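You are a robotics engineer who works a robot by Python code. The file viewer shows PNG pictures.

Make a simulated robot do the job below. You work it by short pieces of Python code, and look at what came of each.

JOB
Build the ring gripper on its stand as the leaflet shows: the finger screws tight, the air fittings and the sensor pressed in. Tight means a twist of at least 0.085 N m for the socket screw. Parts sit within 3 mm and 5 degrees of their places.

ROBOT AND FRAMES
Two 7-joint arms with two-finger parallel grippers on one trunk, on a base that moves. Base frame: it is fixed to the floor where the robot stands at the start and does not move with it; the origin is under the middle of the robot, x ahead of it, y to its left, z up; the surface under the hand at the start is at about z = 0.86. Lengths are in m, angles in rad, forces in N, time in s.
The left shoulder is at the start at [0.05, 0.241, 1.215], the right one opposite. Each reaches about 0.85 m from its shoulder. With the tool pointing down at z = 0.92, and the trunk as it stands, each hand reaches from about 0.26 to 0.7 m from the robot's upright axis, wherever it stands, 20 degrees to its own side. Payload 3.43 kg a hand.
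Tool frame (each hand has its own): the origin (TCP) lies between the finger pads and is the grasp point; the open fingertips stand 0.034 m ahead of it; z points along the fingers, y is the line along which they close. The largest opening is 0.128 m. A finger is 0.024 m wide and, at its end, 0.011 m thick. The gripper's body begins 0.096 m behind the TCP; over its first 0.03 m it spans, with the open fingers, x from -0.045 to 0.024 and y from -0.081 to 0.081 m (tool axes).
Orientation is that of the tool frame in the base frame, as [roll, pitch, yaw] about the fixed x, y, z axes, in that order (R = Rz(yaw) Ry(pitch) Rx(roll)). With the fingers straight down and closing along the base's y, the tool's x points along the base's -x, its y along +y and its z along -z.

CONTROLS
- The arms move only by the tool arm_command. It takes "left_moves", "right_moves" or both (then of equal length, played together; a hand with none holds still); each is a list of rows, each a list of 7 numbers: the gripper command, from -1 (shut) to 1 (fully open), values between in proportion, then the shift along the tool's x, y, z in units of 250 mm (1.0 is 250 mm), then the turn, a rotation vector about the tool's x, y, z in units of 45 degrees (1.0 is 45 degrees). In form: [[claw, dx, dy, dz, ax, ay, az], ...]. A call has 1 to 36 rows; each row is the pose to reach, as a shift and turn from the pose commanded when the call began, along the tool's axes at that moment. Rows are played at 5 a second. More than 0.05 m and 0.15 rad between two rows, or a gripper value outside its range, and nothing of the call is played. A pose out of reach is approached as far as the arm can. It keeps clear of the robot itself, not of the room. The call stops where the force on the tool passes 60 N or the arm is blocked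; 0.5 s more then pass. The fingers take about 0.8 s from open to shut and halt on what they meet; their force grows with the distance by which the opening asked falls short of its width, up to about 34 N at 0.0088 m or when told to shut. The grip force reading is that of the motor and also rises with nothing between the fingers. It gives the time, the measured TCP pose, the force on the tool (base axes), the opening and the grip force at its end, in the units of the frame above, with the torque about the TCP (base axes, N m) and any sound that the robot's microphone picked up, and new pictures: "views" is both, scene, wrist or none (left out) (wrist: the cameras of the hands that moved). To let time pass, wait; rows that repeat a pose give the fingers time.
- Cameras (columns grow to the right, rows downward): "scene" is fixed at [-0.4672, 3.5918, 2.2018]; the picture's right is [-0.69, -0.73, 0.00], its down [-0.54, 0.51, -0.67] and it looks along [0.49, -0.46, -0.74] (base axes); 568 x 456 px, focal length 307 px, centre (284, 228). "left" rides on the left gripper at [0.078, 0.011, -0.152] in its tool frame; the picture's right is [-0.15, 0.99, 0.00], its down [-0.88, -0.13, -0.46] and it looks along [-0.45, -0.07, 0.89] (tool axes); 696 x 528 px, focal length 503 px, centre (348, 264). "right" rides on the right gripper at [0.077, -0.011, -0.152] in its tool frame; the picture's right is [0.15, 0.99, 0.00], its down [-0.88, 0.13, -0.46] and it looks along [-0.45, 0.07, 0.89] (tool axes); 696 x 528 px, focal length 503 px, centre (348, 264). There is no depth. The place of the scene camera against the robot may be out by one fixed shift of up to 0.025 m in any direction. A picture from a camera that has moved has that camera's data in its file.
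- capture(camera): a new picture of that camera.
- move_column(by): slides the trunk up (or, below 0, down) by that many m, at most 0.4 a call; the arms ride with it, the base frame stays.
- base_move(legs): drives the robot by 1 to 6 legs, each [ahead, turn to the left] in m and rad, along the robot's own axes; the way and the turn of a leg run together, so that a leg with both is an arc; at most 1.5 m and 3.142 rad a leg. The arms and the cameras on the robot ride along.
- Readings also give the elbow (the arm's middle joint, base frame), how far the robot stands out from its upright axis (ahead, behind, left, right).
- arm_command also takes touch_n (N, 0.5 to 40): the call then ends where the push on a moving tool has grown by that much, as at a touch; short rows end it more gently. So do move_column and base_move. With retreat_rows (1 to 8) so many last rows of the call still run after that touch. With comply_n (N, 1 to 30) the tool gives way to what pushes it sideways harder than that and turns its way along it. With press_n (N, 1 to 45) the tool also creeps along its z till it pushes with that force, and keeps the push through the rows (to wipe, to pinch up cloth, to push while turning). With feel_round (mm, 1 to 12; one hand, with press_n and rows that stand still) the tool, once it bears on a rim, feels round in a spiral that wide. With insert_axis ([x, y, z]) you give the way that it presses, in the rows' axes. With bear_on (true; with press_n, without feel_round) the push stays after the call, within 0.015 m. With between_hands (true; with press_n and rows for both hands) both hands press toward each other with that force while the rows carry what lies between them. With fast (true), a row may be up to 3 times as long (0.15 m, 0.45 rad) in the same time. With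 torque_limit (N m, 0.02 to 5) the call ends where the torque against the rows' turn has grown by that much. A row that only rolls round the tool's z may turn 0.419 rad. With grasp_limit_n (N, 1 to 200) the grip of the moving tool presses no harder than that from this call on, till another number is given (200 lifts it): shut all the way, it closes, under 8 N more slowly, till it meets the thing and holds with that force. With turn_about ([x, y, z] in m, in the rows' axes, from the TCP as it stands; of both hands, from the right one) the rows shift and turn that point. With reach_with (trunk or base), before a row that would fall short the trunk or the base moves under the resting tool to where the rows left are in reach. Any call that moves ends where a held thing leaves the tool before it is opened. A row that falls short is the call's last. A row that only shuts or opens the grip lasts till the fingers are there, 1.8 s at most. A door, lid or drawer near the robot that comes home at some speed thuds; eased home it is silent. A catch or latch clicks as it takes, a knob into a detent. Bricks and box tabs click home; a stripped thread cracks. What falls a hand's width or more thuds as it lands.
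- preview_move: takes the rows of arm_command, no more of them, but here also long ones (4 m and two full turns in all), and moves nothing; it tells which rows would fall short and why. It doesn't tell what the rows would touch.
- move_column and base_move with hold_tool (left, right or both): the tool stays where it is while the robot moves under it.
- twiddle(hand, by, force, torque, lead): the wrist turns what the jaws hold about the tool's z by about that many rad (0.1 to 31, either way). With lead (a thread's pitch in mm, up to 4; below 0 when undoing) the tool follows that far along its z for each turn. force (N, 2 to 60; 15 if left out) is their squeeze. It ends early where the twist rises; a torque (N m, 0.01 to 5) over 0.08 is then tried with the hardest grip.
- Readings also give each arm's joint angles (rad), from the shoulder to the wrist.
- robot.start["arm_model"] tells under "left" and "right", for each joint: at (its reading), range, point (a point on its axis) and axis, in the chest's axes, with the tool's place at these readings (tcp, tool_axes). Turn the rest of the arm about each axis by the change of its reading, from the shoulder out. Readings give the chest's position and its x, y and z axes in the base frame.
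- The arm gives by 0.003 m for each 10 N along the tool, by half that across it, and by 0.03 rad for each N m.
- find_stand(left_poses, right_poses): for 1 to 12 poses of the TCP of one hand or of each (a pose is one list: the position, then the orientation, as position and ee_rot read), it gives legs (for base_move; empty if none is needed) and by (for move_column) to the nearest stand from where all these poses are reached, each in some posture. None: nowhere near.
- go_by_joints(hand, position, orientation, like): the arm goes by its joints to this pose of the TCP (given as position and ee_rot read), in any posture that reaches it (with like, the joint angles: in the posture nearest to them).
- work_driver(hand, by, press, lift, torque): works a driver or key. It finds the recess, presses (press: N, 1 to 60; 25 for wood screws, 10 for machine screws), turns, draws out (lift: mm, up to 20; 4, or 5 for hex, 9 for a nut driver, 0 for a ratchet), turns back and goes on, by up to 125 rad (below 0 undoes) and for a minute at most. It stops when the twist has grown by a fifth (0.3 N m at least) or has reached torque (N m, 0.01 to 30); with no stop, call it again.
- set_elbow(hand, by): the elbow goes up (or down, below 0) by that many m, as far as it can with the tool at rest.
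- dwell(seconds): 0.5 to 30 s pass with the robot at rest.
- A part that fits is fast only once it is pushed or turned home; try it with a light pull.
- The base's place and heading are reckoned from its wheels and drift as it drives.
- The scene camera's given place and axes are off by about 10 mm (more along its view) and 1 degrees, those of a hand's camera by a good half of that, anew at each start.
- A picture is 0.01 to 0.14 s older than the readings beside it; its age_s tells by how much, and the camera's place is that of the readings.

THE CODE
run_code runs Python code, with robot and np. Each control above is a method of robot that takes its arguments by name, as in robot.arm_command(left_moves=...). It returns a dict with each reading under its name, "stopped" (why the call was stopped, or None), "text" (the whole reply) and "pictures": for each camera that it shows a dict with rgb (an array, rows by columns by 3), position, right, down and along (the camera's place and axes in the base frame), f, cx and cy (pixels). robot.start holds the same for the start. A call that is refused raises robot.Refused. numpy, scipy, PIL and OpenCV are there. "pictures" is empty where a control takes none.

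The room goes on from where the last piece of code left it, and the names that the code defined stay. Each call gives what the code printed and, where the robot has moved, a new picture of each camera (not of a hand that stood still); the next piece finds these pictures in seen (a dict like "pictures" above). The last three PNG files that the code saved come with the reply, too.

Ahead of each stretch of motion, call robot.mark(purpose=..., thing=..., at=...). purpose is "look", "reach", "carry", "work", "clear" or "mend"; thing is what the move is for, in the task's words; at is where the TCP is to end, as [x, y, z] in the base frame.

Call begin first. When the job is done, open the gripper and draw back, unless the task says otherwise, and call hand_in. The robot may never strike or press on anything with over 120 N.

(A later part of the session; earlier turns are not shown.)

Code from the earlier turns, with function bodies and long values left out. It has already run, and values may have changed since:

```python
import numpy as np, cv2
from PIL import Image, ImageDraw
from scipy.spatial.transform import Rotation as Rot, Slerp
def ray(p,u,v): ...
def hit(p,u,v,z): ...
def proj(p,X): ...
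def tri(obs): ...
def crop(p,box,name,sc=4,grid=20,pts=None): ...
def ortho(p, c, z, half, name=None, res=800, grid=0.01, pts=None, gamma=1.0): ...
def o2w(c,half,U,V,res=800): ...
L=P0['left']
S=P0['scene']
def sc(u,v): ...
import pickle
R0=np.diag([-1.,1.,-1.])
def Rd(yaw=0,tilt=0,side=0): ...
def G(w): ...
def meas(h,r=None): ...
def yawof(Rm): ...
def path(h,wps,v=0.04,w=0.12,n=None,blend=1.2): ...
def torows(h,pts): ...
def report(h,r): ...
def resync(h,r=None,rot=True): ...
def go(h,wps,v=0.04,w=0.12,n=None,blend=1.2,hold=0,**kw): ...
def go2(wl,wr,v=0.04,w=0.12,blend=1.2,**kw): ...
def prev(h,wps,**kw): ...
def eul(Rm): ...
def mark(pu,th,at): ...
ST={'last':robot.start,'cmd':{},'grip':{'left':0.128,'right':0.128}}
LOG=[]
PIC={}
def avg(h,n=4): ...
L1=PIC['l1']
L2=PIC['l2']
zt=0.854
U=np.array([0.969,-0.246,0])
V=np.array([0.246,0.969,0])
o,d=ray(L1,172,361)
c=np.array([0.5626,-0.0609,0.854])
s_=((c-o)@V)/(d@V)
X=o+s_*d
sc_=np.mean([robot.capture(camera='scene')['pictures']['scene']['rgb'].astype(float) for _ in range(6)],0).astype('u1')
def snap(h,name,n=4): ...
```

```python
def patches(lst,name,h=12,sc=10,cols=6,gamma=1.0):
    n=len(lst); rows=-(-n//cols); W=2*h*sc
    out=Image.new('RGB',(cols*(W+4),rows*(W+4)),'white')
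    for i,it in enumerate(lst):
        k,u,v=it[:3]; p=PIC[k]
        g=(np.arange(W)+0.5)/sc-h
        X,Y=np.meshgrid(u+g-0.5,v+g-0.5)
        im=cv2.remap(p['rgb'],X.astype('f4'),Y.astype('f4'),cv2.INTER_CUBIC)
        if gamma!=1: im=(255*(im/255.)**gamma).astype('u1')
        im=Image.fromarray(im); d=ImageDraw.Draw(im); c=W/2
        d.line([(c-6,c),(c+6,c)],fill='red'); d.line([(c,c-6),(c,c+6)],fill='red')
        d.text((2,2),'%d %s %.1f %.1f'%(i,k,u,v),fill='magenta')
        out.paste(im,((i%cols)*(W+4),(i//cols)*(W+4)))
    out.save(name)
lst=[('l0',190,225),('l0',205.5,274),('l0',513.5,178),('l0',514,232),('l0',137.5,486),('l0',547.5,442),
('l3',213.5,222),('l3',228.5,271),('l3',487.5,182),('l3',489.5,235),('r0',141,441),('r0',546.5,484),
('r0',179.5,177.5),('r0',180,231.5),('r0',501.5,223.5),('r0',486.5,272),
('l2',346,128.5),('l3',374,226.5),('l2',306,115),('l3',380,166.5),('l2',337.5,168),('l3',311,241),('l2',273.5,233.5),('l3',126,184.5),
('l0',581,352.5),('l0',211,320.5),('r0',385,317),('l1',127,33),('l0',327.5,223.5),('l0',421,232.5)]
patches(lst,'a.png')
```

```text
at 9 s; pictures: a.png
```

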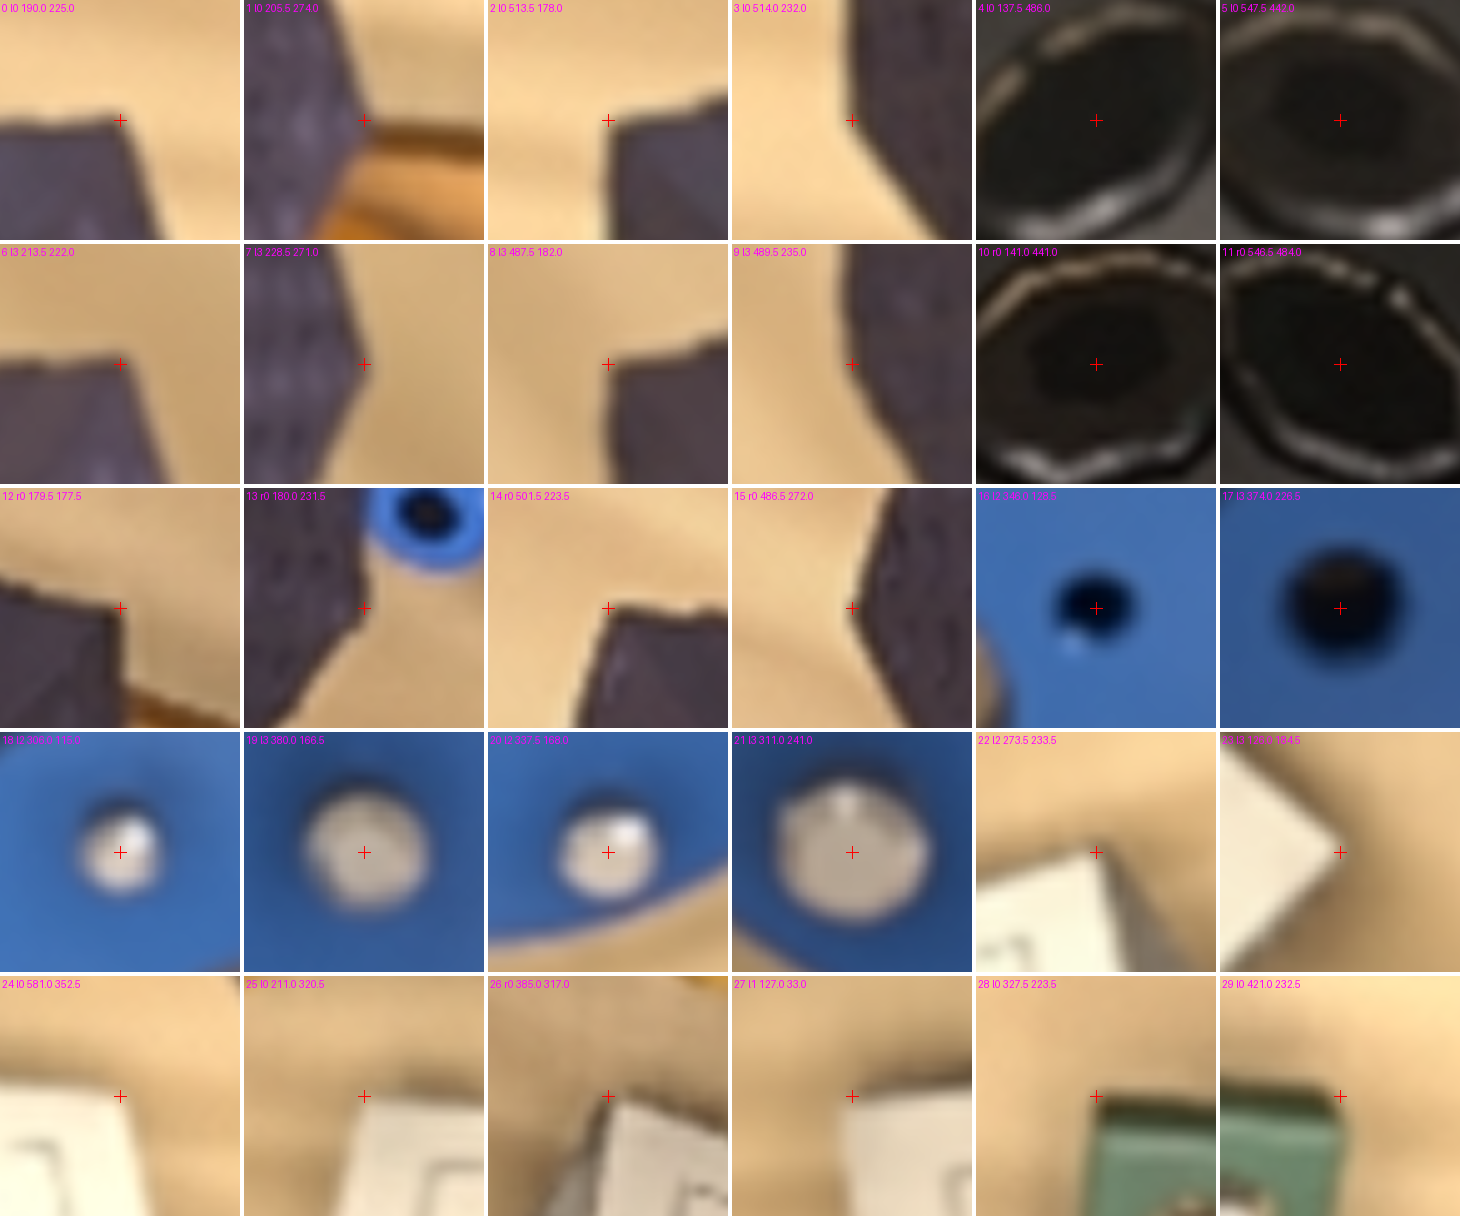

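```python
lib3='''
from scipy.optimize import least_squares
def _onb(r,a):
    a=np.array(a)/np.linalg.norm(a); r=np.array(r)-a*(a@r); r/=np.linalg.norm(r); return np.stack([r,np.cross(a,r),a],1)
NOM={'left':(np.array([0.0776,0.011,-0.152]),_onb([-0.1462,0.9893,-0.0005],[-0.4498,-0.0665,0.8907])),
     'right':(np.array([0.077,-0.011,-0.1523]),_onb([0.1462,0.9893,0.0],[-0.4498,0.0665,0.8907]))}
WOFF=np.array([0.0006,0.0022,0.0004])
def toolpose(p):
    t,Rm=p['meas']; c,C=NOM[p['hand']]
    Rc=_onb(p['right'],p['along'])@C.T
    Ra=Rot.from_matrix(np.array([Rm,Rc])).mean().as_matrix()
    t2=np.array(p['position'])-WOFF-Ra@c
    return t,Ra
def mkcam(p,t,Rm,cal):
    c,C=NOM[p['hand']]; C2=Rm@Rot.from_rotvec(cal[3:6]).as_matrix()@C
    return dict(rgb=p['rgb'],position=t+Rm@(c+cal[:3]),right=C2[:,0],down=C2[:,1],along=C2[:,2],f=p['f']*(1+cal[6]),cx=p['cx'],cy=p['cy'],t=t,R=Rm)
def cam(k):
    p=PIC[k]; return mkcam(p,*toolpose(p),CAL[p['hand']])
def tcam(k):
    p=PIC[k]; return mkcam(p,np.zeros(3),np.eye(3),CAL[p['hand']])
def BA(verbose=True,sf=0.004):
    pts=[n for n in OBS if len(OBS[n])>=2 or n in PRI]; ks=sorted({o[0] for n in pts for o in OBS[n]})
    grp=sorted({(PIC[k].get('stand',0),PIC[k]['hand']) for k in ks})
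    TP={k:toolpose(PIC[k]) for k in ks}
    def gcam(k,cal,d,g):
        t,Rm=TP[k]; Gm=Rot.from_rotvec(g[3:]).as_matrix(); c0=np.array([0.515,0.125,0.9])
        return mkcam(PIC[k],Gm@(t+d[:3]-c0)+c0+g[:3],Gm@Rot.from_rotvec(d[3:]).as_matrix()@Rm,cal)
    X0=[tri([(cam(o[0]),o[1],o[2]) for o in OBS[n]])[0] if n not in PT else PT[n] for n in pts]
    x0=np.concatenate([CAL['left'],CAL['right'],[0.0105,-0.0105,0.034,0.0,0.024,0.03,-0.1],np.concatenate([GRP.get(g,np.zeros(6)) for g in grp]),np.zeros(6*len(ks)),np.ravel(X0)])
    idx={k:[(i,o[1],o[2],o[3] if len(o)>3 else 0.6) for i,n in enumerate(pts) for o in OBS[n] if o[0]==k] for k in ks}
    idx={k:np.array(v) for k,v in idx.items()}
    a=21;b=a+6*len(grp);c=b+6*len(ks)
    def res(x,full=False):
        cal={'left':x[:7],'right':x[7:14]}; xa,xb,zt,e,sx,sy,sz=x[14:21]
        Gs=x[a:b].reshape(-1,6);D=x[b:c].reshape(-1,6);X=x[c:].reshape(-1,3); out=[];det={}
        for h in cal: out.append(cal[h]/np.array([.004,.004,.005,.008,.008,.008,sf]))
        out.append([(xa+xb)/0.0006,(zt-0.034)/0.0005,e/0.0007])
        for g,v in zip(grp,Gs):
            if g==(0,'left'): out.append(v/1e-5)
            else:
                out.append(v/np.array([.03,.03,.002,.002,.002,.05]))
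                if g[1]=='right' and (g[0],'left') in grp: out.append((v-Gs[grp.index((g[0],'left'))])/np.array([.001,.001,.001,.001,.001,.001]))
        out.append((D/np.array([.0003,.0003,.0003,.0012,.0012,.0012])).ravel())
        for k,d in zip(ks,D):
            h=PIC[k]['hand']; cm=gcam(k,cal[h],d,Gs[grp.index((PIC[k].get('stand',0),h))]); I=idx[k]
            e_=proj(cm,X[I[:,0].astype(int)])-I[:,1:3]; out.append((e_/I[:,3:4]).ravel()); det[k]=(cm,e_,[pts[int(i)] for i in I[:,0]])
        fe=[]
        for k,nm,u,v in FOBS:
            w=PIC[k]['w']/2+e
            Q={'a-':(xa,-w,zt),'b-':(xb,-w,zt),'a+':(xa,w,zt),'b+':(xb,w,zt),'s-':(sx,-sy,sz),'s+':(sx,sy,sz)}[nm]
            fe.append(proj(mkcam(PIC[k],np.zeros(3),np.eye(3),cal[PIC[k]['hand']]),np.array(Q))-[u,v])
        out.append(np.ravel(fe)/0.7)
        for n,(m,s) in PRI.items(): out.append((X[pts.index(n)]-m)/s)
        if full: return det,np.array(fe),Gs,D,X
        return np.concatenate([np.ravel(o) for o in out])
    sol=least_squares(res,x0,loss='soft_l1',f_scale=2.0,x_scale=0.001,max_nfev=25)
    x=sol.x; CAL['left']=x[:7].copy();CAL['right']=x[7:14].copy(); det,fe,Gs,D,X=res(x,True)
    sd=np.sqrt(np.diag(np.linalg.pinv(sol.jac.T@sol.jac)))
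    for n,v in zip(pts,X): PT[n]=v
    for g,v in zip(grp,Gs): GRP[g]=v
    for k in ks: BCAM[k]=det[k][0]
    if verbose:
        print('cost',sol.cost); print('left',x[:7]*1e3,sd[:7]*1e3); print('right',x[7:14]*1e3,sd[7:14]*1e3); print('finger',x[14:21],'rms',fe.std())
        for g,v in zip(grp,Gs): print(g,(v*1e3).round(1))
        for k,d in zip(ks,D):
            e_=np.linalg.norm(det[k][1],axis=1); print(k,len(e_),'rms %.2f'%np.sqrt((e_**2).mean()),(d*1e3).round(1),[(n,round(float(v),1)) for n,v in zip(det[k][2],e_) if v>1.5])
def show(*pre):
    for n in PT:
        if n.startswith(pre): print(n,PT[n])
'''
open('lib3.py','w').write(lib3); exec(lib3)
CAL={'left':np.zeros(7),'right':np.zeros(7)};PT={};GRP={};BCAM={};PRI={}
FOBS=[('l0','a-',190.3,224.6),('l0','b-',206.3,274.3),('l0','a+',513.5,178),('l0','b+',513.8,232),
('l3','a-',214.2,221.3),('l3','b-',229,271.3),('l3','a+',487.5,181.8),('l3','b+',489.2,235),
('r0','a-',179.8,177.3),('r0','b-',180.3,232),('r0','a+',501.5,223.4),('r0','b+',486.3,272)]
OBS={'fl_h':[('l2',346,128.5),('l3',374.2,226.5)],'fl_p1':[('l2',306,115.2),('l3',380.3,166.5)],'fl_p2':[('l2',337.5,168.2),('l3',311,241)],
'lfBL':[('l2',273.7,233.2),('l3',126.2,184.3),('l0',581.3,352.2)],'lfBR':[('l0',211,320.5),('r0',385.5,317),('l1',125.8,33.8)],
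'st_b1':[('l0',409.5,246.5),('r0',613.5,298),('l2',16.5,223.5)],'st_b2':[('l0',398,306.5),('l2',70.5,272)],'st_pin':[('l0',367.7,309.3),('l2',21.5,295.3)],
'fit1':[('l0',26,287.5),('r0',231.8,238.5)],'sc3':[('l0',76.5,283.3),('r0',277.5,246.3)],'sc1':[('l1',40,9.5),('r0',358,276)],
'st_c':[('l0',421.3,234.8),('r0',627.3,291.5),('l2',21,207.5)]}
BA();show('fl','lf','st')
# leaflet plane matches
def rect(k,res=0.0006):
    o=PT['lfBL']; ex=(PT['lfBR']-o); ex/=np.linalg.norm(ex); U_=np.cross([0,0,1],ex); ey=U_*0.5+np.array([0,0,0.866])
    a,b=np.meshgrid(np.arange(0,0.425,res),np.arange(0,0.31,res)); X=o+a[...,None]*ex+b[...,None]*ey
    uv=proj(cam(k),X); g=cv2.cvtColor(PIC[k]['rgb'],cv2.COLOR_RGB2GRAY)
    return cv2.remap(g,(uv[...,0]-.5).astype('f4'),(uv[...,1]-.5).astype('f4'),cv2.INTER_CUBIC),uv
def leafmatch(keys):
    global LFREF
    if 'LFREF' not in globals():
        im,uv=rect('l1'); cs=cv2.goodFeaturesToTrack(im[:240],40,0.05,35).reshape(-1,2).astype(int)
        LFREF=(im,uv,[c for c in cs if 32<c[0]<im.shape[1]-32 and 32<c[1]],PT['lfBL'].copy(),PT['lfBR'].copy())
    im,uv,cs,_,_=LFREF
    for k in keys:
        im2,uv2=rect(k); n=0
        for i,(x,y) in enumerate(cs):
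            T=im[y-16:y+17,x-16:x+17]; M=cv2.matchTemplate(im2[y-30:y+31,x-30:x+31],T,cv2.TM_CCOEFF_NORMED)
            j,l=np.unravel_index(M.argmax(),M.shape)
            if M.max()<0.93 or not(0<j<28 and 0<l<28): continue
            dy=0.5*(M[j-1,l]-M[j+1,l])/(M[j-1,l]-2*M[j,l]+M[j+1,l]); dx=0.5*(M[j,l-1]-M[j,l+1])/(M[j,l-1]-2*M[j,l]+M[j,l+1])
            from scipy.ndimage import map_coordinates as mc
            q=[float(mc(uv2[...,a],[[y+j-14+dy],[x+l-14+dx]],order=1)[0]) for a in (0,1)]
            OBS.setdefault('L%d'%i,[('l1',*uv[y,x],0.4)]).append((k,*q,0.4)); n+=1
        print(k,n)
leafmatch(['l0','l2','l3','r0'])
BA();show('fl','lf','st')
```

```text
<string>:58: RuntimeWarning: invalid value encountered in sqrt
cost 7.407571148098174
left [ 1.0266 -0.6595 -3.0638  1.0175  3.8092  3.9733 -2.8274] [0.9963 0.523  1.5527 2.1031 2.7079 1.3727 3.7302]
right [ 2.9279  2.5812 -3.9073  0.6414 -0.8315  0.0922 -0.8263] [1.0363 0.9123 1.411  3.6853 4.0976 2.228  3.8679]
finger [ 0.0115 -0.0116  0.0339  0.0008  0.1077  0.0043 -0.0634] rms 0.2539636940130356
(0, 'left') [ 0.  0.  0. -0.  0.  0.]
(0, 'right') [-0.1 -0.1 -0.   0.  -0.1 -0.1]
l0 8 rms 0.40 [ 0.1  0.1  0.   0.2 -0.4  0.5] []
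l1 2 rms 0.16 [-0.1 -0.  -0.   0.   0.5 -0.4] []
l2 8 rms 0.17 [-0.  -0.  -0.  -0.2  0.3  0.3] []
l3 4 rms 0.07 [ 0.1  0.   0.   0.  -0.1 -0.1] []
r0 6 rms 0.36 [-0.  -0.  -0.  -0.1 -0.  -0.1] []
fl_h [0.6047 0.4797 0.8711]
fl_p1 [0.572  0.4623 0.8771]
fl_p2 [0.6289 0.4521 0.8773]
lfBL [0.6587 0.3471 0.8634]
lfBR [ 0.5538 -0.0617  0.8619]
st_b1 [0.4913 0.1642 0.8715]
st_b2 [0.561  0.1457 0.8714]
st_pin [0.539  0.1148 0.9037]
st_c [0.4841 0.1788 0.8651]
l0 19
l2 8
l3 0
r0 11
cost 10.011494476249617
left [ 1.0625 -0.6474 -2.8828  1.042   3.698   4.117  -1.7384] [0.9229 0.45   1.386  1.8073 2.338  1.1566 3.1588]
right [ 3.1781  2.5616 -3.3175  0.6145 -2.8122 -0.3484 -1.5583] [0.9793 0.8369 1.298  3.3551 3.6738 2.1146 3.5892]
finger [ 0.0115 -0.0115  0.0339  0.0007  0.0227  0.0327 -0.0827] rms 0.2482490319858896
(0, 'left') [ 0. -0. -0.  0.  0.  0.]
(0, 'right') [-0.3  0.1  0.  -0.1 -0.1 -0.1]
l0 27 rms 0.28 [ 0.1  0.1  0.1  0.4 -0.5  0.6] []
l1 27 rms 0.09 [-0.  -0.1 -0.   0.1  0.2 -0.9] []
l2 16 rms 0.13 [-0.1 -0.  -0.1 -0.1  0.6  0.6] []
l3 4 rms 0.07 [ 0.1 -0.   0.  -0.  -0.1 -0.1] []
r0 17 rms 0.24 [-0.   0.   0.  -0.1 -0.1 -0. ] []
fl_h [0.6047 0.4797 0.8709]
fl_p1 [0.5721 0.4623 0.8769]
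fl_p2 [0.629  0.4521 0.8771]
lfBL [0.6589 0.3471 0.8629]
lfBR [ 0.5538 -0.0613  0.8624]
st_b1 [0.4914 0.1645 0.8714]
st_b2 [0.5613 0.1457 0.8708]
st_pin [0.5393 0.1148 0.9031]
st_c [0.4843 0.1791 0.8651]
at 9 s; pictures: none, as the robot has not moved
```

```python
lib4='''
from scipy.ndimage import map_coordinates, gaussian_filter1d
def sample(p,X):
    uv=proj(p,X)-0.5
    return np.stack([map_coordinates(p['rgb'][...,c].astype(float),[uv[...,1],uv[...,0]],order=1,mode='nearest') for c in range(3)],-1)
def circ(p,c,z,r,dr=0.002,angs=None,score=None,fix=False,it=2):
    c=np.array(c[:2],float); angs=np.radians(np.arange(0,360,5) if angs is None else np.array(angs))
    for _ in range(it):
        rr=np.linspace(r-dr,r+dr,61); d=np.stack([np.cos(angs),np.sin(angs)],1)
        XY=c+d[:,None,:]*rr[None,:,None]; I=sample(p,np.concatenate([XY,np.full(XY.shape[:2]+(1,),z)],-1))
        g=gaussian_filter1d(I,0.00025/(rr[1]-rr[0]),axis=1,order=1,mode='nearest')
        s=np.linalg.norm(g,axis=2) if score is None else g@np.array(score,float)
        E=XY[np.arange(len(angs)),s.argmax(1)]
        f=lambda x:np.linalg.norm(E-x[:2],axis=1)-(r if fix else x[2])
        so=least_squares(f,[c[0],c[1],r],loss='cauchy',f_scale=0.0002); c=so.x[:2]
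        if not fix: r=so.x[2]
    return c,round(float(r),5),round(float(np.median(np.abs(so.fun))),5)
def ring(c,z,r,n=36):
    a=np.linspace(0,2*np.pi,n,endpoint=False); return np.stack([c[0]+r*np.cos(a),c[1]+r*np.sin(a),np.full(n,z)],1)
def ang(d): return float(np.degrees(np.arctan2(d[1],d[0])))
def dirv(a): return np.array([np.cos(np.radians(a)),np.sin(np.radians(a)),0.])
Z=np.array([0,0,1.])
'''
open('lib4.py','w').write(lib4); exec(lib4)
for k in ['l2','l3']:
    c=BCAM[k]; o=circ(c,(0.6,0.458),0.871,0.04,0.003,score=(1,0,-1)); i=circ(c,o[0],0.871,0.013,0.002,score=(0,0,1)); h=circ(c,PT['fl_h'],0.871,0.0035,0.0015,score=(0,0,1))
    print(k,o,i,h,ang(h[0]-i[0]),np.linalg.norm(h[0]-i[0]))
print(ang(PT['fl_p2']-PT['fl_p1'])+90)
ortho(BCAM['l3'],(0.6,0.458),0.871,0.05,'a.png',pts=ring(o[0],0,o[1]))
ortho(BCAM['l0'],(0.517,0.12),0.898,0.06,'b.png')
```

```text
l2 (array([0.6004, 0.4574]), 0.0398, 0.00017) (array([0.6007, 0.4577]), 0.01294, 0.00018) (array([0.6046, 0.4799]), 0.00283, 0.00011) 79.86405550733672 0.022520578511362795
l3 (array([0.6004, 0.457 ]), 0.03964, 8e-05) (array([0.6001, 0.4571]), 0.01295, 0.00013) (array([0.6043, 0.4795]), 0.00328, 5e-05) 79.29844886314565 0.022837735803354103
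79.85471370536997
at 9 s; pictures: a.png, b.png
```

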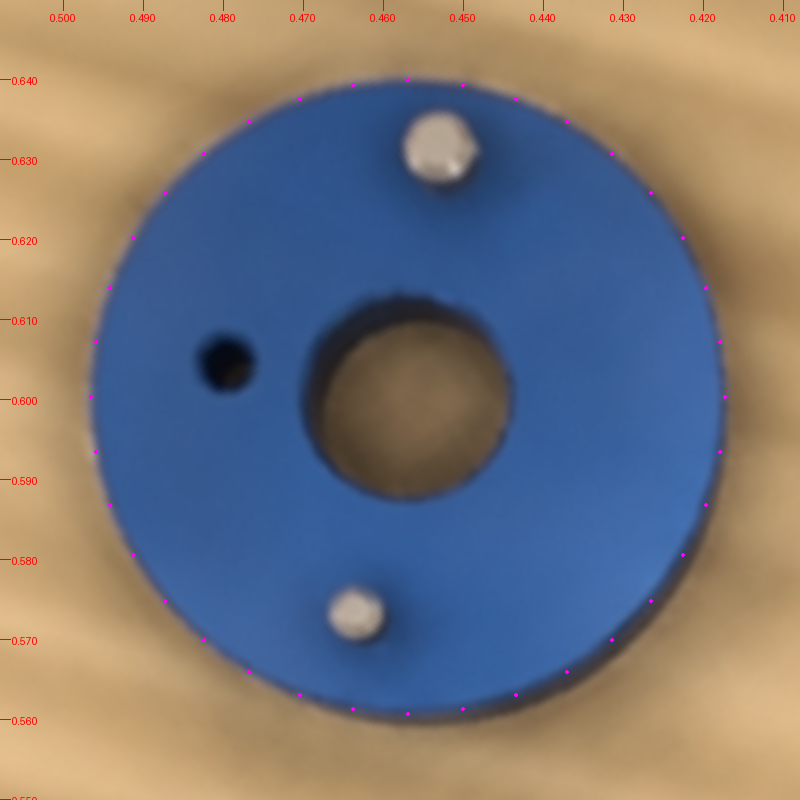

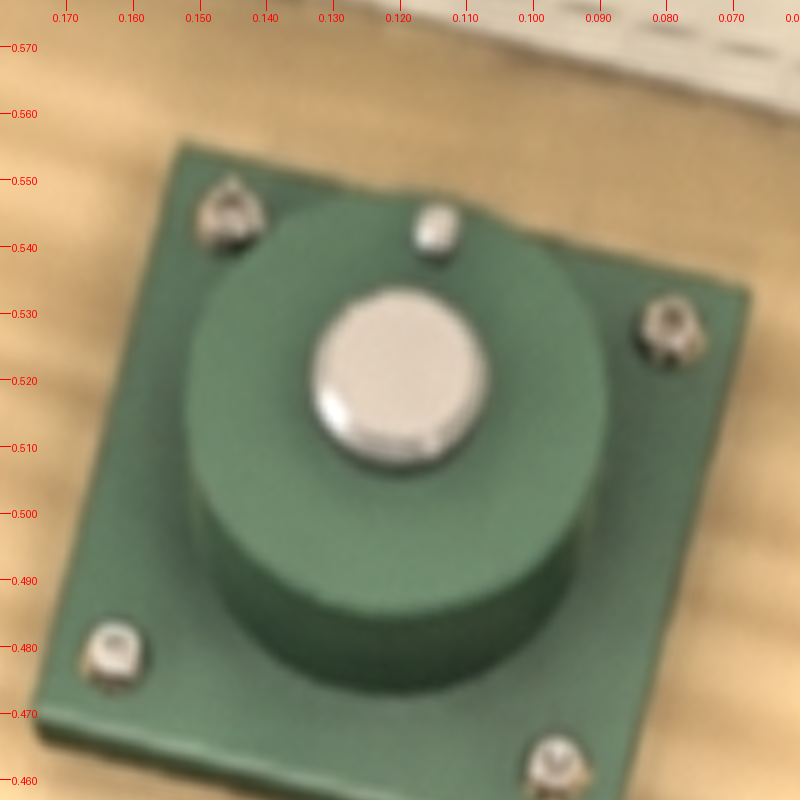

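```python
r=go('left',[([0.6008,0.4573,0.935],None,0.104),([0.6008,0.4573,0.905],None,0.104,0.02)],v=0.03)
d=np.array([0.6002,0.457,0.8958])-meas('left')[0]
r=go('left',[(ST['cmd']['left'][0]+d,None)],v=0.005,touch_n=4)
p=snap('left','l4')
c=tcam('l4'); t,Rm=meas('left'); 
o=circ(cam('l4'),(0.6002,0.457),0.871,0.013,0.002,score=(0,0,1)); print(o,Rm.T@(np.r_[o[0],0.871]-t))
```

```text
left t 10.2 pos [0.6006 0.4575 0.9053] yaw 40.0 z [-0.  0. -1.] F [0.0, -0.2, 0.1] T [0.0, -0.02, -0.01] w 0.1048 gf 0.0 stop None
   q [1.477, 0.648, -1.707, 0.567, 1.693, -1.405, 0.613] cmd-meas [ 0.2 -0.2 -0.3] chest [0.0002, 0.0011, 1.2159]
    ["left joints allow a turn about the tool's z of: [3.491, -2.269]"]
left t 11.3 pos [0.6003 0.4557 0.8952] yaw 39.9 z [ 0.001  0.002 -1.   ] F [0.0, 0.3, -0.5] T [-0.04, 0.04, -0.04] w 0.1048 gf 0.0 stop None
   q [1.459, 0.646, -1.702, 0.567, 1.691, -1.389, 0.614] cmd-meas [0.1 1.1 0.3] chest [0.0003, 0.001, 1.2159]
    ["left joints allow a turn about the tool's z of: [3.491, -2.269]"]
   l4 meas [ 0.0759  0.0111 -0.1529] [-0.1455  0.9894  0.0001] [-0.4497 -0.0663  0.8908]
   l4 cmd [ 0.0769  0.0104 -0.1525] [-0.147   0.9891 -0.0006] [-0.4514 -0.0666  0.8899]
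(array([0.6006, 0.4564]), 0.01288, 0.00013) [-0.0006  0.0004  0.0242]
at 11 s; pictures: scene, left
```

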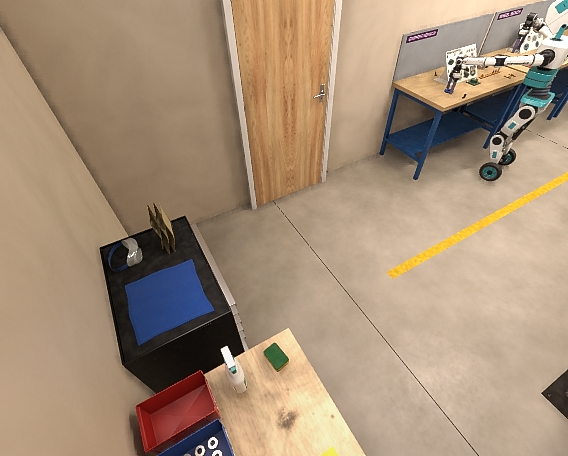

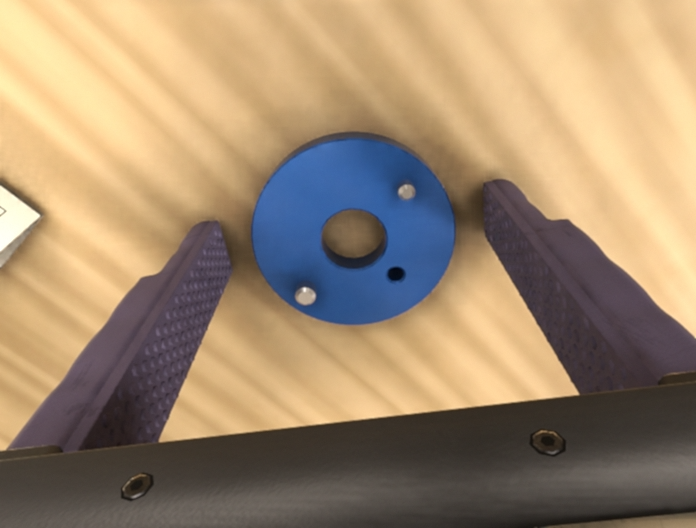

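```python
def grip(h,w,n=1,**kw):
    r=robot.arm_command(**{h+'_moves':[[G(w),0,0,0,0,0,0]]*n},**kw); ST['last']=r; LOG.append(r); ST['grip'][h]=w; report(h,r); return r
r=grip('left',0.066,2)
p=snap('left','l5')
if 0.074<r['left_gripper_width']<0.082:
    mark('carry','flange',[0.5165,0.1205,0.934])
    r=go('left',[([0.592,0.45,0.96],Rd(38)),([0.538,0.195,0.995],Rd(-17))])
    p=snap('left','l6')
```

```text
left t 12.3 pos [0.6002 0.4557 0.8951] yaw 39.9 z [ 0.001  0.002 -1.   ] F [0.0, -0.7, -0.3] T [0.02, 0.0, 0.02] w 0.0788 gf 34.5 stop None
   q [1.459, 0.646, -1.702, 0.567, 1.691, -1.389, 0.614] cmd-meas [0.2 1.1 0.4] chest [0.0003, 0.001, 1.2159]
    ["left joints allow a turn about the tool's z of: [3.491, -2.269]"]
   l5 meas [ 0.0758  0.011  -0.1529] [-0.1455  0.9894  0.0003] [-0.4497 -0.0664  0.8907]
   l5 cmd [ 0.0769  0.0104 -0.1524] [-0.147   0.9891 -0.0004] [-0.4514 -0.0668  0.8898]
left t 13.7 pos [0.5848 0.4111 0.9634] yaw 29.9 z [ 0.    -0.001 -1.   ] F [-0.1, -0.8, 0.3] T [-0.03, 0.05, 0.04] w 0.0661 gf 0.0 stop stopped in row 5 (left hand): the held thing left the tool; the commanded pose is now the measured one
   q [1.618, 0.77, -1.728, 0.948, 1.67, -1.491, 0.693] cmd-meas [ -46.8 -216.1   31.6] chest [0.0004, 0.0013, 1.2153]
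    ["left joints allow a turn about the tool's z of: [3.665, -2.269]", 'stopped in row 5 (left hand): the held thing left the tool; the commanded pose is now the measured one']
   RESYNC
   l6 meas [ 0.0768  0.0124 -0.1519] [-0.1446  0.9895 -0.0009] [-0.4511 -0.0651  0.8901]
   l6 cmd [ 0.0768  0.0124 -0.1519] [-0.1446  0.9895 -0.0009] [-0.4511 -0.0651  0.8901]
at 14 s; pictures: scene, left
```

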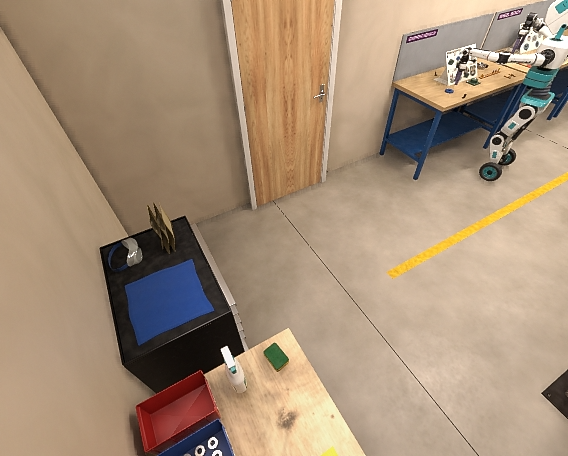

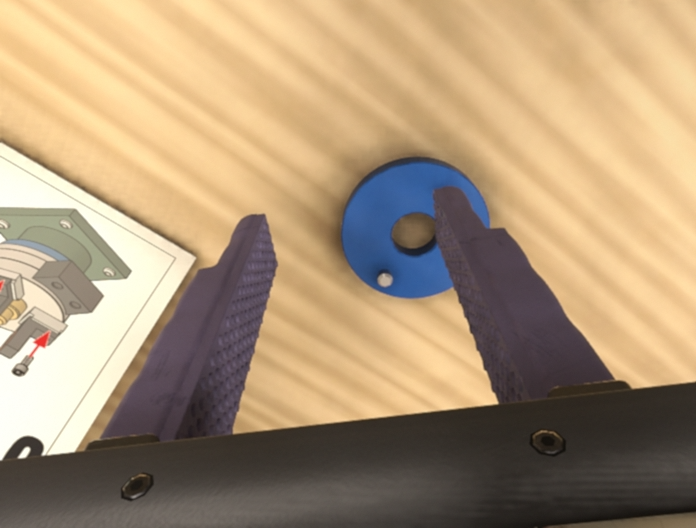

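```python
crop(PIC['l5'],(200,100,520,360),'a.png',sc=4)
c=cam('l6'); o=circ(c,(0.6,0.457),0.871,0.0397,0.005,score=(1,0,-1),angs=range(190,380,5)); print(o)
ortho(c,(0.6,0.458),0.871,0.05,'b.png',pts=ring((0.6002,0.457),0,.0397))
patches([('l4',396,274),('l4',406.5,191.5),('l4',305.5,296),('l4',42,216.5),('l6',196,258),('l6',384.5,280),('l5',396,274),('l5',406.5,191.5),('l5',305.5,296)],'c.png')
```

```text
(array([0.5988, 0.453 ]), 0.03949, 5e-05)
at 14 s; pictures: a.png, b.png, c.png
```

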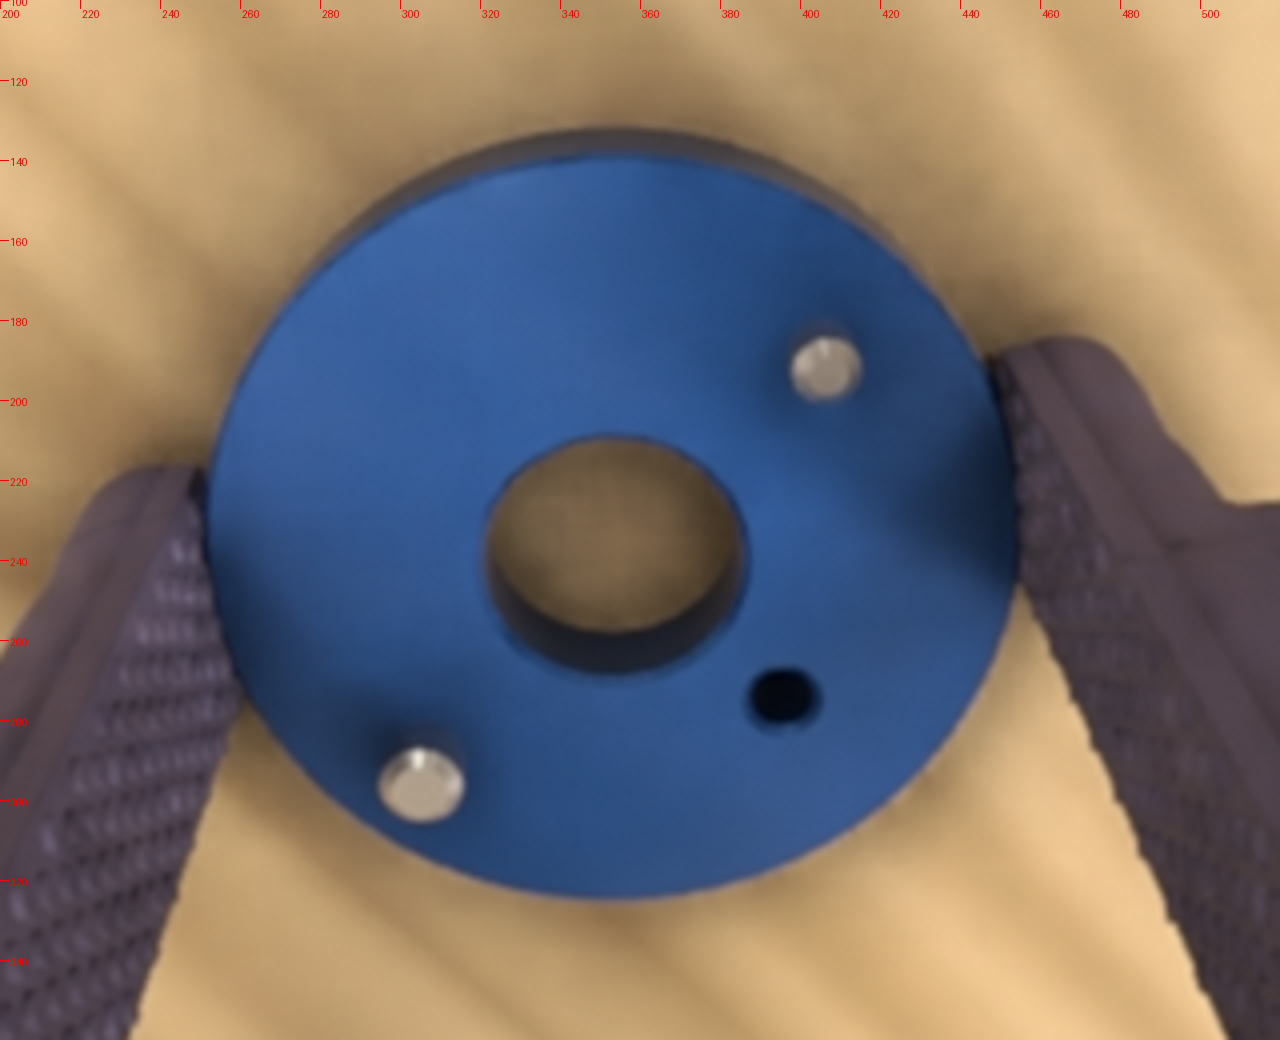

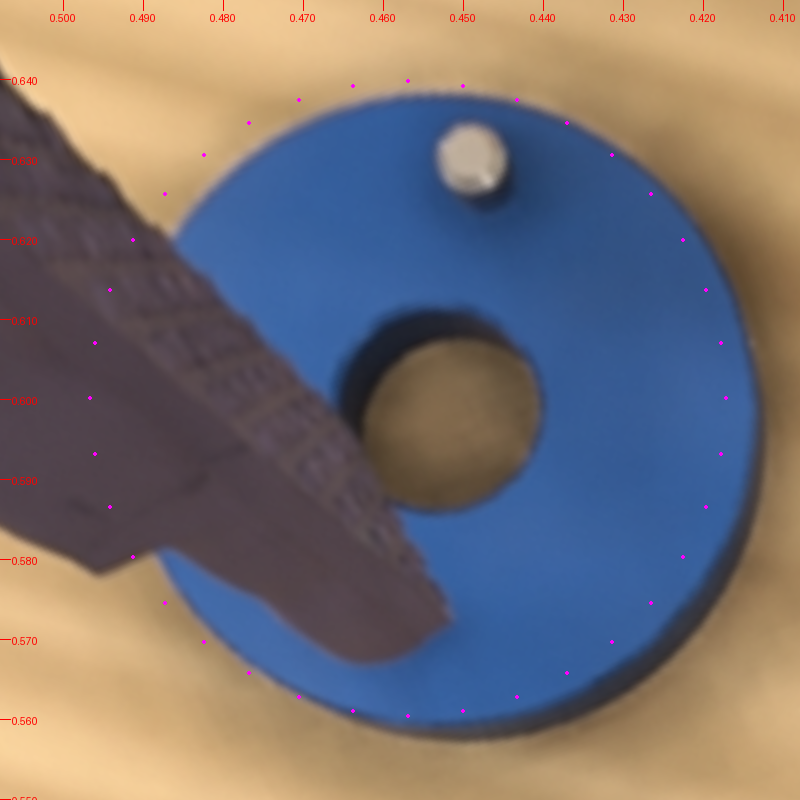

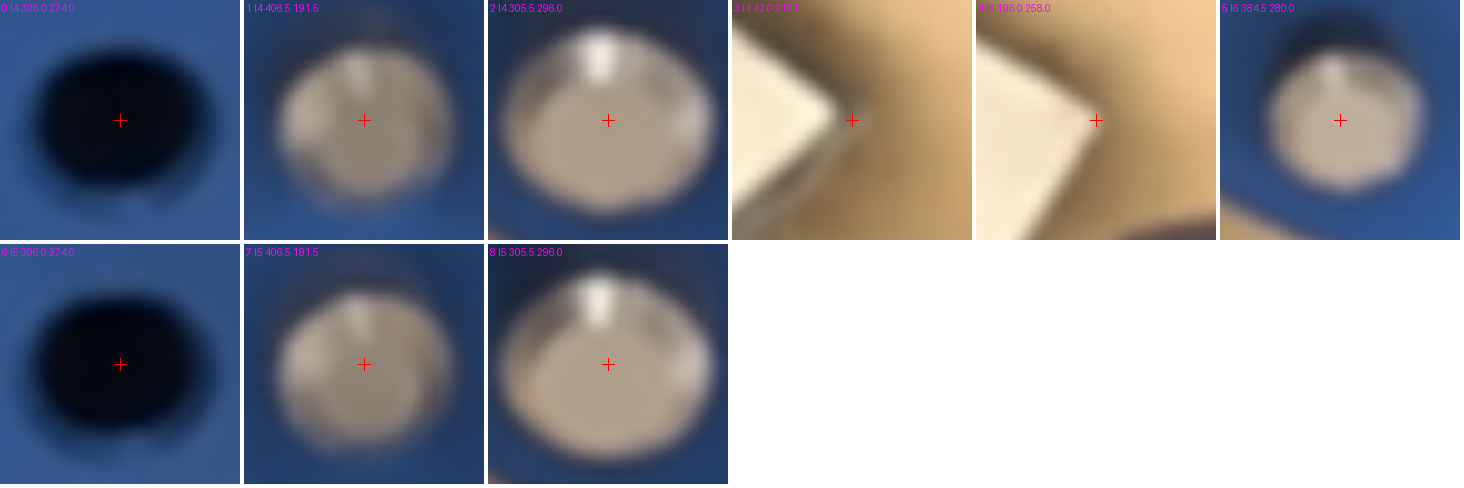

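```python
OBS['fl_h'].append(('l4',395.8,274.8)); OBS['lfBL']+= [('l4',41.2,215.8),('l6',196.8,257.7)]
OBS['fl_p1'].append(('l4',406.6,192.1,1.0));OBS['fl_p2'].append(('l4',305.5,296,1.0))
for k in ['l2','l3','l4']:
    c=cam(k); o=circ(c,(0.6002,0.457),0.871,0.0397,0.002,score=(1,0,-1)); OBS.setdefault('fl_c',[]).append((k,*proj(c,np.r_[o[0],0.871]),0.3)); print(o)
BA(); show('fl','st')
c=cam('l6'); zf=PT['fl_c'][2]; o=circ(c,(0.599,0.453),zf,0.0397,0.003,score=(1,0,-1),angs=range(190,380,5)); print(o)
fc=o[0]
mark('mend','flange',[*fc,0.893])
r=go('left',[([*fc,0.945],Rd(40),0.104),([*fc,0.903],None,0.104,0.02)],v=0.025,w=0.08)
r=go('left',[([*fc,0.885],None)],v=0.002,touch_n=3)
p=snap('left','l7')
```

```text
(array([0.6006, 0.4574]), 0.03983, 0.00017)
(array([0.6003, 0.457 ]), 0.03963, 6e-05)
(array([0.601 , 0.4564]), 0.0396, 1e-05)
cost 12.355901092054243
left [ 1.3773 -0.3609 -2.9109  2.2148  2.5287  4.4637 -0.8636] [0.7925 0.4    1.2138 1.5917 1.85   1.1355 2.7565]
right [ 3.3865  2.6796 -3.2283  1.0955 -3.8013 -0.1329 -1.5954] [0.9403 0.8255 1.2275 3.2998 3.5261 2.0915 3.5882]
finger [ 0.0116 -0.0115  0.034   0.0007  0.0202  0.029  -0.1023] rms 0.2531286967547523
(0, 'left') [ 0. -0. -0.  0.  0.  0.]
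(0, 'right') [-0.3  0.   0.1 -0.1 -0.1 -0.1]
l0 27 rms 0.28 [ 0.1  0.1  0.1  0.5 -0.6  0.4] []
l1 27 rms 0.08 [-0.  -0.1 -0.  -0.1  0.2 -0.7] []
l2 17 rms 0.13 [-0.   0.  -0.1  0.   0.4  0.8] []
l3 5 rms 0.19 [ 0.3 -0.3  0.1 -0.7 -0.5 -0.1] []
l4 5 rms 0.21 [-0.1  0.2  0.   0.1  0.1 -0.2] []
l6 1 rms 0.40 [-0.1  0.1 -0.1  0.3  0.2  0.1] []
r0 17 rms 0.24 [-0.   0.   0.  -0.1 -0.1 -0. ] []
fl_h [0.6051 0.4793 0.8708]
fl_p1 [0.5725 0.4618 0.8765]
fl_p2 [0.6294 0.4516 0.8769]
st_b1 [0.4916 0.1642 0.8717]
st_b2 [0.5615 0.1453 0.8711]
st_pin [0.5395 0.1144 0.9035]
st_c [0.4845 0.1787 0.8653]
fl_c [0.6011 0.4567 0.8702]
(array([0.5991, 0.4532]), 0.03962, 9e-05)
left t 15.4 pos [0.5994 0.4546 0.9045] yaw 39.9 z [-0.002 -0.001 -1.   ] F [0.2, -0.2, 0.4] T [0.01, 0.04, -0.01] w 0.1039 gf 0.0 stop None
   q [1.473, 0.667, -1.689, 0.614, 1.676, -1.405, 0.639] cmd-meas [-0.3 -1.4 -1.5] chest [0.0004, 0.001, 1.2153]
    ["left joints allow a turn about the tool's z of: [3.665, -2.269]"]
left t 17.8 pos [0.5994 0.4528 0.8939] yaw 39.9 z [-0.  0. -1.] F [-0.5, 0.5, 0.5] T [0.02, 0.0, 0.03] w 0.1039 gf 0.5 stop stopped in row 10 (left hand): the force on the tool changed by as much as was asked; the commanded pose now lies on the row's line, as far along as the tool got
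   q [1.452, 0.658, -1.681, 0.599, 1.67, -1.391, 0.632] cmd-meas [-0.3  0.4 -8.9] chest [0.0002, 0.001, 1.2153]
    ["left joints allow a turn about the tool's z of: [3.665, -2.269]", "stopped in row 10 (left hand): the force on the tool changed by as much as was asked; the commanded pose now lies on the row's line, as far along as the tool got"]
   RESYNC
   l7 meas [ 0.0773  0.0128 -0.1515] [-0.1456  0.9893  0.0014] [-0.4496 -0.0674  0.8908]
   l7 cmd [ 0.0773  0.0128 -0.1515] [-0.1456  0.9893  0.0014] [-0.4496 -0.0674  0.8908]
at 18 s; pictures: scene, left
```

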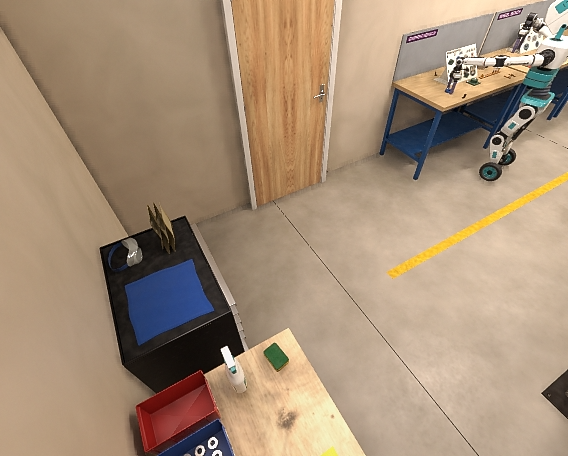

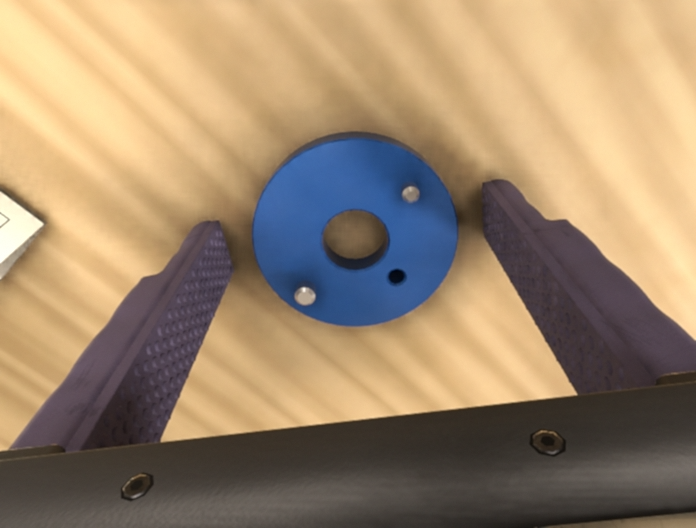

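```python
ST['cmd']['left']=(np.array([*fc,0.8939]),Rd(40))
r=grip('left',0.0,3)
p=snap('left','l8')
mark('carry','flange',[0.5165,0.1205,0.934])
r=go('left',[([*fc,0.915],None)],v=0.006)
p=snap('left','l9')
for k in ['l7','l8','l9']:
    c=mkcam(PIC[k],np.zeros(3),R0,CAL['left']); i=circ(c,(0,0),-0.0236,0.013,0.002,score=(0,0,1)); h=circ(c,hit(c,397,277,-0.0236),-0.0236,0.0033,0.0015,score=(0,0,1)); print(k,i,h,ang(h[0]-i[0]))
```

```text
left t 19.2 pos [0.5978 0.455  0.894 ] yaw 40.0 z [ 0. -0. -1.] F [-0.2, -0.2, -0.2] T [-0.02, -0.03, 0.0] w 0.0787 gf 33.7 stop None
   q [1.452, 0.661, -1.681, 0.602, 1.669, -1.391, 0.635] cmd-meas [ 1.3 -1.8 -0.1] chest [0.0003, 0.001, 1.2153]
    ["left joints allow a turn about the tool's z of: [3.665, -2.269]"]
   l8 meas [ 0.0775  0.0108 -0.1514] [-0.1474  0.9891 -0.0004] [-0.4498 -0.0667  0.8906]
   l8 cmd [ 0.0773  0.013  -0.1515] [-0.147   0.9891  0.0002] [-0.4499 -0.067   0.8906]
left t 20.7 pos [0.5989 0.4543 0.9154] yaw 40.0 z [ 0.001 -0.001 -1.   ] F [-0.3, 0.3, -1.8] T [0.02, 0.0, -0.02] w 0.0787 gf 34.2 stop None
   q [1.489, 0.681, -1.672, 0.637, 1.656, -1.428, 0.651] cmd-meas [ 0.2 -1.1 -0.4] chest [0.0005, 0.0011, 1.2153]
    ["left joints allow a turn about the tool's z of: [3.665, -2.269]"]
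   l9 meas [ 0.077   0.0122 -0.1505] [-0.147   0.9892  0.0002] [-0.451  -0.0672  0.8899]
   l9 cmd [ 0.0764  0.0133 -0.1509] [-0.1466  0.9892  0.0018] [-0.451  -0.0684  0.8898]
l7 (array([0.0008, 0.001 ]), 0.01292, 8e-05) (array([0.019 , 0.0151]), 0.00324, 5e-05) 37.62344999392088
l8 (array([0.0007, 0.0003]), 0.01295, 0.00012) (array([0.019 , 0.0145]), 0.00338, 0.00014) 37.8162972648624
l9 (array([0.0009, 0.0004]), 0.01292, 0.00013) (array([0.0195, 0.0145]), 0.00369, 0.00013) 37.170262239003044
at 21 s; pictures: scene, left
```

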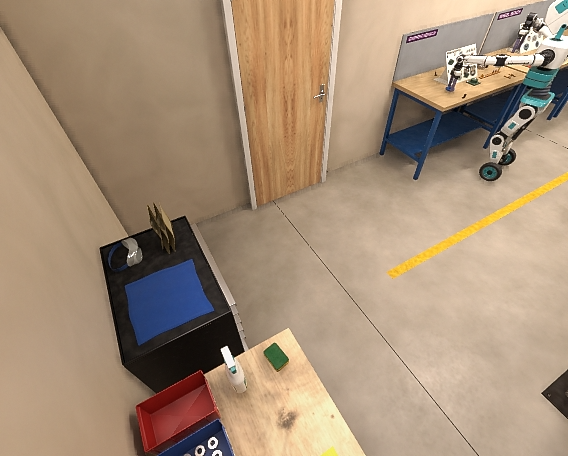

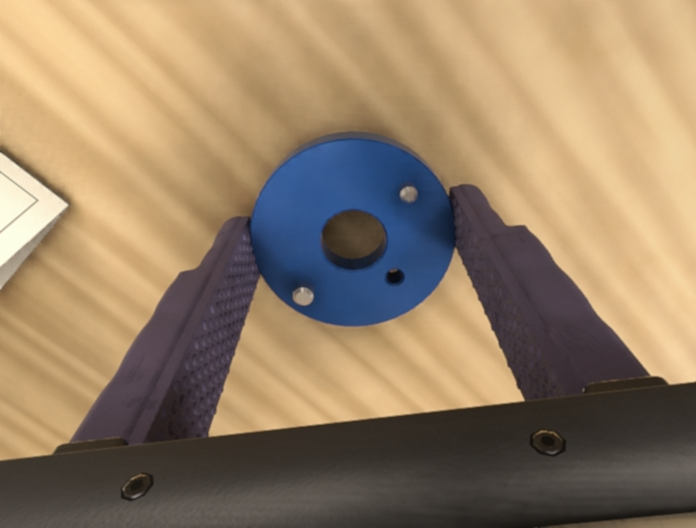

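```python
r=go('left',[([0.585,0.43,0.96],Rd(34)),([0.538,0.195,0.985],Rd(-17))],v=0.028,w=0.1)
p=snap('left','l10')
def toolpose(p):
    c,C=NOM[p['hand']]; Rc=_onb(p['right'],p['along'])@C.T
    return np.array(p['position'])-WOFF-Rc@c,Rc
BA()
for k in PIC:
    if PIC[k]['hand']!='scene':
        t,Rm=toolpose(PIC[k]); print(k,((t-PIC[k]['meas'][0])*1e3).round(1),((t-PIC[k]['cmd'][0])*1e3).round(1),(Rot.from_matrix(Rm@PIC[k]['meas'][1].T).as_rotvec()*1e3).round(1),(Rot.from_matrix(Rm@PIC[k]['cmd'][1].T).as_rotvec()*1e3).round(1))
```

```text
left t 24.0 pos [0.5373 0.196  0.9842] yaw -17.0 z [-0.003  0.001 -1.   ] F [0.7, 0.0, -1.1] T [-0.03, 0.01, -0.02] w 0.0787 gf 33.5 stop None
   q [1.658, 0.597, -1.67, 1.41, 1.651, -1.534, 0.513] cmd-meas [ 0.7 -1.   0.8] chest [0.0009, 0.0006, 1.2091]
    ["left joints allow a turn about the tool's z of: [3.491, -2.443]"]
   l10 meas [ 0.0773  0.012  -0.1529] [-0.145   0.9894  0.0012] [-0.4524 -0.0674  0.8892]
   l10 cmd [ 0.0778  0.0127 -0.1523] [-0.1449  0.9894  0.0012] [-0.4497 -0.0669  0.8906]
cost 17.2339853402192
left [ 1.1603 -0.1439 -0.7021  3.7091 -0.247   4.4424 -1.085 ] [0.8026 0.4013 1.203  1.6167 1.9344 1.1565 2.7645]
right [ 2.952   2.8746 -1.4307  1.6884 -4.8949 -0.0983 -1.5742] [0.9401 0.8204 1.2121 3.307  3.5612 2.1034 3.582 ]
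finger [ 0.0115 -0.0114  0.0341  0.0002  0.0094  0.0502 -0.086 ] rms 0.30350414920944246
(0, 'left') [ 0. -0. -0.  0.  0.  0.]
(0, 'right') [-0.3  0.1  0.1 -0.1 -0.1 -0.1]
l0 27 rms 0.29 [-0.1  0.1  0.   0.3  0.4  1.3] []
l1 27 rms 0.09 [ 0.  -0.  -0.1  0.4 -0.  -0.8] []
l2 17 rms 0.13 [ 0.1  0.   0.  -0.2 -0.4  0.9] []
l3 5 rms 0.22 [ 0.2 -0.7  0.1 -1.  -0.5 -0.2] []
l4 5 rms 0.28 [-0.5  0.5 -0.2  0.4  0.3 -0.2] []
l6 1 rms 0.34 [ 0.1 -0.   0.1 -0.1 -0.3  0.1] []
r0 17 rms 0.25 [-0.   0.   0.  -0.1 -0.1  0. ] []
l0 [ 0.2 -0.4  0.2] [-0.  -0.4  0.3] [ 2.6  0.3 -1. ] [ 0.  -0.7 -1.6]
r0 [ 0.4 -0.2  0.1] [ 0.2 -0.7  0.1] [-0.7  0.2 -0.2] [ 0.9  0.2 -1.8]
l1 [-1.5  0.4 -0.4] [-1.  -0.  -0.5] [-1.4  1.6  3. ] [-4.2  1.7 -1.3]
l2 [-0.7  0.8 -0.9] [-0.3  0.2 -1.3] [1.2 1.1 1.6] [-2.   2.5  1.6]
l3 [ 0.1 -0.2 -0.1] [-0.7 -0.5 -1.5] [-0.  -2.4 -1.2] [ 1.9 -0.7 -0.8]
l4 [ 0.6 -1.   0.5] [ 0.5 -2.1  0.2] [-0.3 -0.   0.9] [ 1.3 -1.3 -0.6]
l5 [ 0.8 -1.   0.5] [ 0.6 -2.1  0.1] [-0.4 -0.2  0.9] [ 1.2 -1.4 -0.6]
l6 [-0.6 -0.3 -0.4] [-0.6 -0.3 -0.4] [ 1.2 -0.8  1.9] [ 1.2 -0.8  1.9]
l7 [-1.5 -0.8 -0.9] [-1.5 -0.8 -0.9] [-1.3 -0.7  0.8] [-1.3 -0.7  0.8]
l8 [-0.3 -2.3 -1. ] [-1.6 -0.5 -0.9] [ 0.3  0.1 -1.1] [-0.2 -0.3 -0.6]
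l9 [-0.6 -0.9 -1.8] [-0.8  0.2 -1.4] [ 0.5 -1.4 -0.6] [-0.7 -2.5 -0.1]
l10 [ 0.4 -1.6  0.7] [-0.3 -0.6 -0.1] [-2.4 -2.2  1.4] [-1.2  0.5  1.5]
at 24 s; pictures: scene, left
```

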